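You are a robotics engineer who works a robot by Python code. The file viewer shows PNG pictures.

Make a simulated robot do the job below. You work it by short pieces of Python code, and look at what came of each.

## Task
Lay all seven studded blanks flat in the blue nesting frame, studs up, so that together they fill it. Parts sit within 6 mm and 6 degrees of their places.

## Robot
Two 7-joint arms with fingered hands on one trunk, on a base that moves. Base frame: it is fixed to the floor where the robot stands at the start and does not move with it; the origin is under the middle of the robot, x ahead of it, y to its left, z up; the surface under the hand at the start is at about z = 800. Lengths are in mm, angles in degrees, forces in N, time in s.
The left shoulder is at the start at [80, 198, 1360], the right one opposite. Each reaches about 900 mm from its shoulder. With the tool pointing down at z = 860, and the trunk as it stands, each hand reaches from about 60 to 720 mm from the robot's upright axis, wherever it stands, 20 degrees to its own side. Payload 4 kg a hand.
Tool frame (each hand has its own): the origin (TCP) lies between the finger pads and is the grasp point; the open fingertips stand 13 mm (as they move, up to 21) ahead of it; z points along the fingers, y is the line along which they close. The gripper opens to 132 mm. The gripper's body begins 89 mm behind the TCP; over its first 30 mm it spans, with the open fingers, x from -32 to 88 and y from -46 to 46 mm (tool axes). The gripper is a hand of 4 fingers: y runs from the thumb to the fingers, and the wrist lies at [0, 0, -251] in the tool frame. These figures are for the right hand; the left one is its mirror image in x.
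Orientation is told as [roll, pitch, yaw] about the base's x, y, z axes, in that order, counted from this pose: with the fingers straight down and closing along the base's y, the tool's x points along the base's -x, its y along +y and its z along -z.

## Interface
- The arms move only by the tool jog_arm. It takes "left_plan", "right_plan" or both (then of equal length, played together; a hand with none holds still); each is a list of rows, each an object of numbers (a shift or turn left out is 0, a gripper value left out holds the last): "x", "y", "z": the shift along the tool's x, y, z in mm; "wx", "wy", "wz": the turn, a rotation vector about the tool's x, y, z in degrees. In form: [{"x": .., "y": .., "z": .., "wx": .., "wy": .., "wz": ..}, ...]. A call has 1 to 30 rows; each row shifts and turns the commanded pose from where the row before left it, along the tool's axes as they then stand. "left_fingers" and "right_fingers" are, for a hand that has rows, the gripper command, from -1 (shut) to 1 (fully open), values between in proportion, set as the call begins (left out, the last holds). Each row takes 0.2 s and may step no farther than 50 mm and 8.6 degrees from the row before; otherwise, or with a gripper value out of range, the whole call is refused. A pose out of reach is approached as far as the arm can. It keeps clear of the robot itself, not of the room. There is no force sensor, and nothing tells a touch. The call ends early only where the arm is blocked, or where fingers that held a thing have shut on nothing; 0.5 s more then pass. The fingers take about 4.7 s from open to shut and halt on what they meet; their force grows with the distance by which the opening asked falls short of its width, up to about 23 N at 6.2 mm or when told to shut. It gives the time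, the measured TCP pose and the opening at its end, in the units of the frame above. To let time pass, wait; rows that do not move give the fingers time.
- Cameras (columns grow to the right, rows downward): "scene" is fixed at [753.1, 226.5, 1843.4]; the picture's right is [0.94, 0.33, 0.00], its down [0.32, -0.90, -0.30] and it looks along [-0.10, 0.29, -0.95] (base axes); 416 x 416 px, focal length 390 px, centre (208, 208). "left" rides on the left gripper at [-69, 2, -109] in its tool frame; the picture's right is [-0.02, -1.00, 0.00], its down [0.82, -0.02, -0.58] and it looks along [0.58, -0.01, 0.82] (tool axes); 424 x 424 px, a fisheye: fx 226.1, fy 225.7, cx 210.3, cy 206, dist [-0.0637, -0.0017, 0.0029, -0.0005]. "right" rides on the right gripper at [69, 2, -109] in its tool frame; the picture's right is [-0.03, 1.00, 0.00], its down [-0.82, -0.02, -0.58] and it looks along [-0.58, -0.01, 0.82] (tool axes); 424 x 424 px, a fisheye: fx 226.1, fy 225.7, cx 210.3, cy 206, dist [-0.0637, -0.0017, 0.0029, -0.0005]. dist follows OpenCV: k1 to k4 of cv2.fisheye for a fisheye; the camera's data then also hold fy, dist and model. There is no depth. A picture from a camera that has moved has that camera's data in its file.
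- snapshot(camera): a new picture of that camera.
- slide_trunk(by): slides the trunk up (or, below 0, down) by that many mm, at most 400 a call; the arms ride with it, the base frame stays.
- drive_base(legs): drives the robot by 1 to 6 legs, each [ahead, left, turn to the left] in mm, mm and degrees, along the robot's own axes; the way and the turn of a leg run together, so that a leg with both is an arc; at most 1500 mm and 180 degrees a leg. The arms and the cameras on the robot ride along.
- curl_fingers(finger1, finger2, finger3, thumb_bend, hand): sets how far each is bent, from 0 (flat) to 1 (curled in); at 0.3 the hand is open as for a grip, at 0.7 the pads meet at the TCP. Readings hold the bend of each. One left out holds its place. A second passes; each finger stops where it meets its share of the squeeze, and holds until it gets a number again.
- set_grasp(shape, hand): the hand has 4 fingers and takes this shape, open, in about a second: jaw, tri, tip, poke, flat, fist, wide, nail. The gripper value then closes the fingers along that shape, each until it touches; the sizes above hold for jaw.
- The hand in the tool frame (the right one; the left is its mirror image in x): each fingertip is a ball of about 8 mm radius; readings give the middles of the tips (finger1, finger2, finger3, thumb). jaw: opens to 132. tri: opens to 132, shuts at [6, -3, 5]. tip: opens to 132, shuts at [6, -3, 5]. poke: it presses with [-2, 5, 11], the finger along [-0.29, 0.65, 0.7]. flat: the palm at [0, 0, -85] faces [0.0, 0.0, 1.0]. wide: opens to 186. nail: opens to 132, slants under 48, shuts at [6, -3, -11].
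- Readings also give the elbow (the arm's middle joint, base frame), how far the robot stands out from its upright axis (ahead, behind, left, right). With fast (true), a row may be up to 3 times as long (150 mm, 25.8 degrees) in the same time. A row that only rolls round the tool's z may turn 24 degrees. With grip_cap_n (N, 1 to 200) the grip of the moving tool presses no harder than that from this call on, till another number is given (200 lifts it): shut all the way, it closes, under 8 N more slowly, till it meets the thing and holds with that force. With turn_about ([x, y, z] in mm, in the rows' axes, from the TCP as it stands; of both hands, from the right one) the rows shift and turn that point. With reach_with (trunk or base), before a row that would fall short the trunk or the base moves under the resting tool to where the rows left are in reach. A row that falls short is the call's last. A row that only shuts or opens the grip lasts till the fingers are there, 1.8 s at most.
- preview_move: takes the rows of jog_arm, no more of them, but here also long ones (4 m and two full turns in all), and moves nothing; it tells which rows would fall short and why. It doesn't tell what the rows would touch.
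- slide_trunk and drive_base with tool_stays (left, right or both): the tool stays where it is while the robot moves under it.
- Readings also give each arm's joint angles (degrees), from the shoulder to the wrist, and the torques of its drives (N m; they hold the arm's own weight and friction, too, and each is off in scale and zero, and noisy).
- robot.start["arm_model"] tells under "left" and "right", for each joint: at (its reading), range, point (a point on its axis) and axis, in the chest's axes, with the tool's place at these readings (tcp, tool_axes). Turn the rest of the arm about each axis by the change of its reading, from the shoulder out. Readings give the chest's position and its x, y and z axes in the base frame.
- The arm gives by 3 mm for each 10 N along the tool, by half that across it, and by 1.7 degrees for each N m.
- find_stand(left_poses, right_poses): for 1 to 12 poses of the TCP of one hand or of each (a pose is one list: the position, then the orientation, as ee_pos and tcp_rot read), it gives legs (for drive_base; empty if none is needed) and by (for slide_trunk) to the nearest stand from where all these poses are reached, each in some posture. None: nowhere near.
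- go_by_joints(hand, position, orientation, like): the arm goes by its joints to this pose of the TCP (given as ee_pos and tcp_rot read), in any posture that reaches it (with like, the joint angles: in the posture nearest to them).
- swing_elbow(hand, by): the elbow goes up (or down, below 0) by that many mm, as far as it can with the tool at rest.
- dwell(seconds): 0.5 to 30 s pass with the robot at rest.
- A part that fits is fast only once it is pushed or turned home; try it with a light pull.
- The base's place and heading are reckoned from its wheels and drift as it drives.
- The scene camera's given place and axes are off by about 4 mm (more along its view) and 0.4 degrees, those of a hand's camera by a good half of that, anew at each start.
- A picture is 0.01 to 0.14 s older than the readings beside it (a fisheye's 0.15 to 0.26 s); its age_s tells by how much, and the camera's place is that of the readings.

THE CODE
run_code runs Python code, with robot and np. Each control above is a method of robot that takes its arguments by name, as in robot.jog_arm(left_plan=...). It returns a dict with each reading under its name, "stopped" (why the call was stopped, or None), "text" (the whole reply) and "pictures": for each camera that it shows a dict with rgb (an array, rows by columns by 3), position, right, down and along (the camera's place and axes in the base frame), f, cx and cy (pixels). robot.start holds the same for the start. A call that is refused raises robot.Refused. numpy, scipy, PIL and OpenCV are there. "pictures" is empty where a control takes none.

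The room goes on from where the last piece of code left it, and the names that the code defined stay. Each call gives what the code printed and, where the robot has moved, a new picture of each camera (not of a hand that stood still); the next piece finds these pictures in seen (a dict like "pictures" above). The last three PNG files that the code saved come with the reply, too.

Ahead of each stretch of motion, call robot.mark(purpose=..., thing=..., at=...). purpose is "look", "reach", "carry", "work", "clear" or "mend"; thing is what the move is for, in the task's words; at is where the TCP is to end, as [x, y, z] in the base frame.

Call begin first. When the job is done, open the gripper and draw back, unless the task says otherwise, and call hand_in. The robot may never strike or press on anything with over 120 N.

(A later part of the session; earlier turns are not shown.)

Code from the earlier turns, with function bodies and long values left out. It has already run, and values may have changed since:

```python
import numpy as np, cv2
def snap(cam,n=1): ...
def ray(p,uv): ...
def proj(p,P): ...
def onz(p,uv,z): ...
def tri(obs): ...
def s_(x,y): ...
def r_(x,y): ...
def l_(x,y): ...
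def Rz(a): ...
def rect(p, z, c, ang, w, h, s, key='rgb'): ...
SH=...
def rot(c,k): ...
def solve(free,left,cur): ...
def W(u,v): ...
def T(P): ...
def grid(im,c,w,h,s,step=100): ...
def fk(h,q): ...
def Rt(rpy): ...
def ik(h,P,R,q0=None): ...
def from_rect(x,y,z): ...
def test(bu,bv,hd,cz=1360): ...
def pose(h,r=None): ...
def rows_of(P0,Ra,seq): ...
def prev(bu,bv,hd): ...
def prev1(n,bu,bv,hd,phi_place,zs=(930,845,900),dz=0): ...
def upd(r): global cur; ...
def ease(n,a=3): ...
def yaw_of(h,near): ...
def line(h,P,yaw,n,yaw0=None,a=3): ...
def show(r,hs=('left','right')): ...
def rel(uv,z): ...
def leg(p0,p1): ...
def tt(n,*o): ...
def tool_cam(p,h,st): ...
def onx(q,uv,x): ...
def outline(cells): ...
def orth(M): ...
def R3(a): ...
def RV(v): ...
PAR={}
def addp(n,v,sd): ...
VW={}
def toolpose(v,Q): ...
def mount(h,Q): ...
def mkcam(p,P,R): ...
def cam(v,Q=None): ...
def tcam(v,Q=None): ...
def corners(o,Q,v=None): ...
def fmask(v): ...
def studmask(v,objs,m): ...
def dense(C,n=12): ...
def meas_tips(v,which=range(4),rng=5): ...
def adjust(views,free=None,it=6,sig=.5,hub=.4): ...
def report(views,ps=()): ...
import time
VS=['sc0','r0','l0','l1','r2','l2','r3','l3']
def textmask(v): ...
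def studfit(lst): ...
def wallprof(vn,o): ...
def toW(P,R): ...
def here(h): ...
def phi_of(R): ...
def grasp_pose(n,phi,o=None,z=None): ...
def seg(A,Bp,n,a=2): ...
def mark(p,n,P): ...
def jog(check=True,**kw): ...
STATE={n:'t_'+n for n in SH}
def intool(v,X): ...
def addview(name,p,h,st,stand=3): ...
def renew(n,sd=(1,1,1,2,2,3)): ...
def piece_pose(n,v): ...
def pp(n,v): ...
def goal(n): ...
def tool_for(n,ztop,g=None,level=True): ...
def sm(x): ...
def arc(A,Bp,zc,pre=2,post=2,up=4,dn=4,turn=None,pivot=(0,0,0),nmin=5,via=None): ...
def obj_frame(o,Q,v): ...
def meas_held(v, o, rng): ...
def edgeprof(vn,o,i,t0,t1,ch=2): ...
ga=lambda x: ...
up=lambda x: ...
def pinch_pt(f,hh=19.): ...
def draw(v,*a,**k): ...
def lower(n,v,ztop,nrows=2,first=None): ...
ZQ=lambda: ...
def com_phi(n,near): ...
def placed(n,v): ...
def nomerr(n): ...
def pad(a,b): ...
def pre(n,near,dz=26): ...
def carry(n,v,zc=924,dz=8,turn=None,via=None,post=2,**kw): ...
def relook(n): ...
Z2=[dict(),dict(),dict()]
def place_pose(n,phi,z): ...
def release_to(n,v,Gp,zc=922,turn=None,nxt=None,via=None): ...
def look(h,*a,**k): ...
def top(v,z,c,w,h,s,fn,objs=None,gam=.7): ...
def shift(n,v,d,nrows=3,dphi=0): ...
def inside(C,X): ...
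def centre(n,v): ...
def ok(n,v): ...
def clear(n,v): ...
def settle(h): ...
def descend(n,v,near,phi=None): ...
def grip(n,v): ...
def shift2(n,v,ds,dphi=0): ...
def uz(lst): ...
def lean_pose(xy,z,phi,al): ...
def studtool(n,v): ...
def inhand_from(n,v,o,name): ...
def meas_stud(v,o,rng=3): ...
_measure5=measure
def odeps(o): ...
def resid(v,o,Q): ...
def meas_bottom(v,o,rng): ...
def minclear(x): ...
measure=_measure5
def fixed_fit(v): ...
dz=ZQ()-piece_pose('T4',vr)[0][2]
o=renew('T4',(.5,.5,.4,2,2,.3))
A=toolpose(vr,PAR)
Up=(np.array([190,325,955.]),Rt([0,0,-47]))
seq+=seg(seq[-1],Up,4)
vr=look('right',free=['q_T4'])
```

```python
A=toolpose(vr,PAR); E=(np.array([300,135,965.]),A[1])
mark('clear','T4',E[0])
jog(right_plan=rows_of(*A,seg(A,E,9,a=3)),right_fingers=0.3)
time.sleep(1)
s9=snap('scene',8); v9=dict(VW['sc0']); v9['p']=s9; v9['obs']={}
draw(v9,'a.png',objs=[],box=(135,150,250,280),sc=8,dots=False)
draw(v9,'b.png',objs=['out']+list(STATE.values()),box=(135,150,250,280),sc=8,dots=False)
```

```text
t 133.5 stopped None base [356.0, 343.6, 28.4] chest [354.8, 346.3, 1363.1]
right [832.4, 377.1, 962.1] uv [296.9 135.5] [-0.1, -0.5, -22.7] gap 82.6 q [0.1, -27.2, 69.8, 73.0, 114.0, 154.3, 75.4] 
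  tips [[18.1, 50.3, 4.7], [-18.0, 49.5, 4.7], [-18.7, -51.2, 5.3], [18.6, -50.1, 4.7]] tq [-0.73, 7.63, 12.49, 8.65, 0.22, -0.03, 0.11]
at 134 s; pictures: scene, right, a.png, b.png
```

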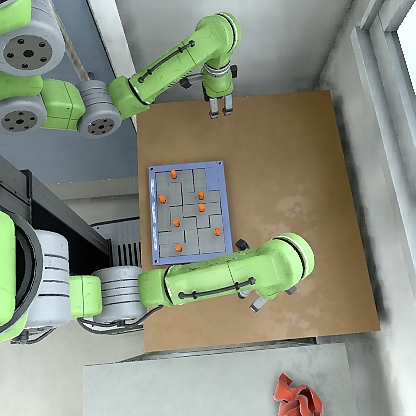

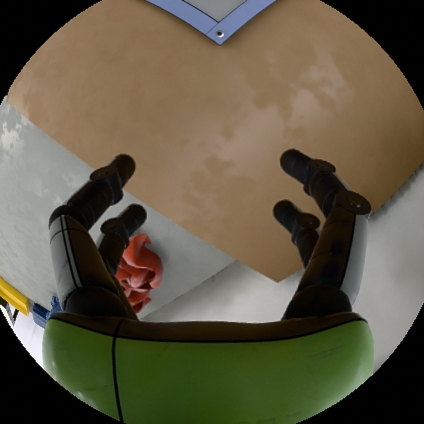

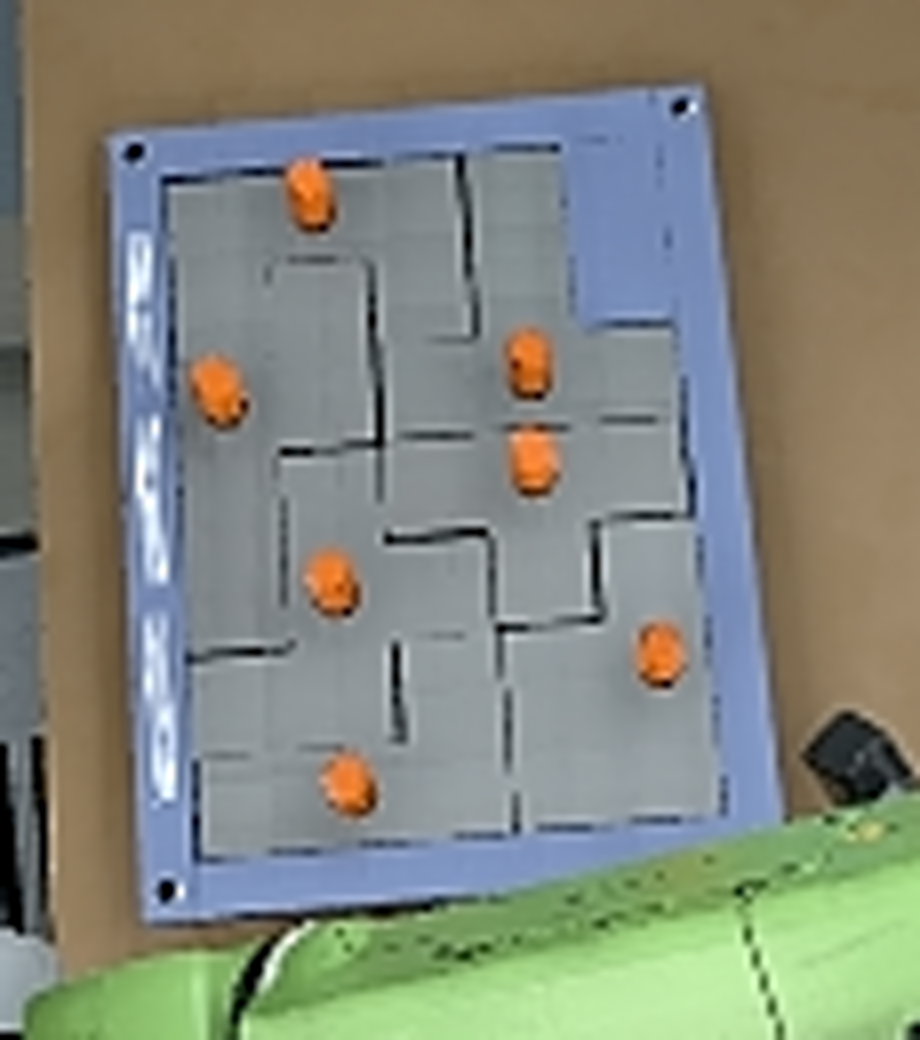

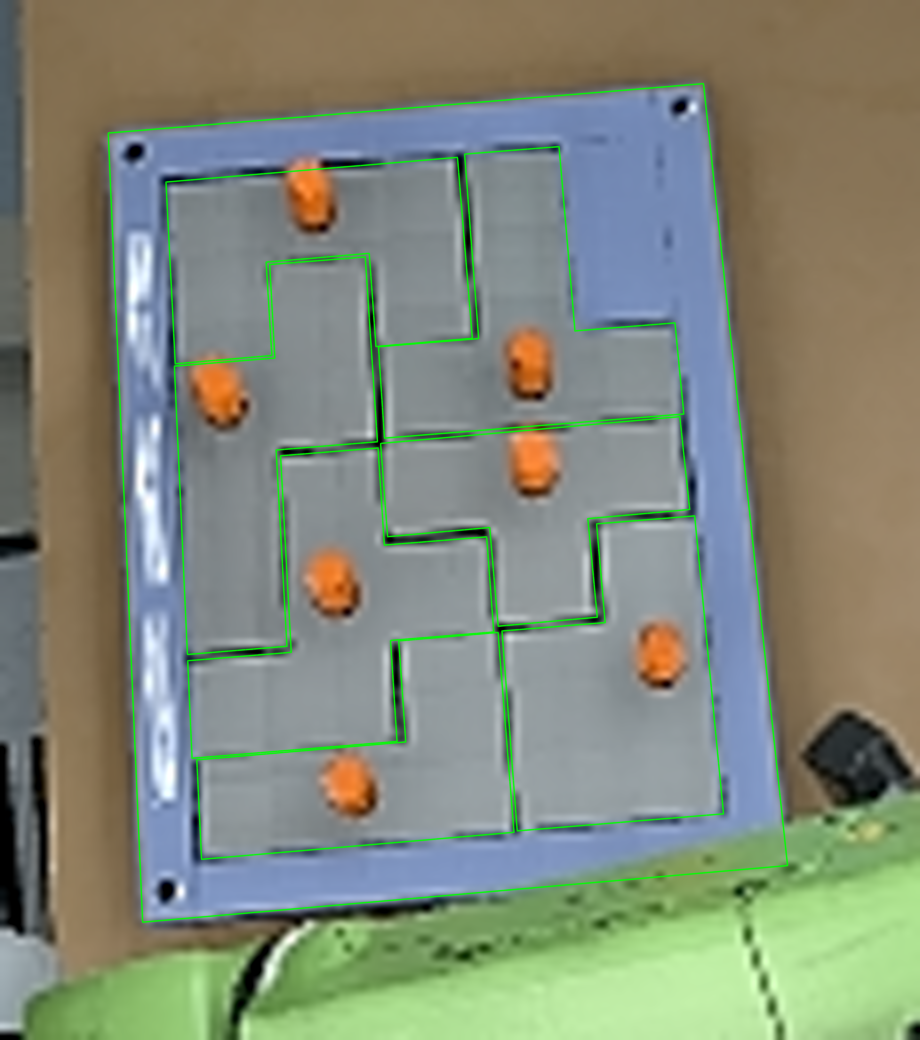

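Request:
hand_in()

```text
Handed in.
```

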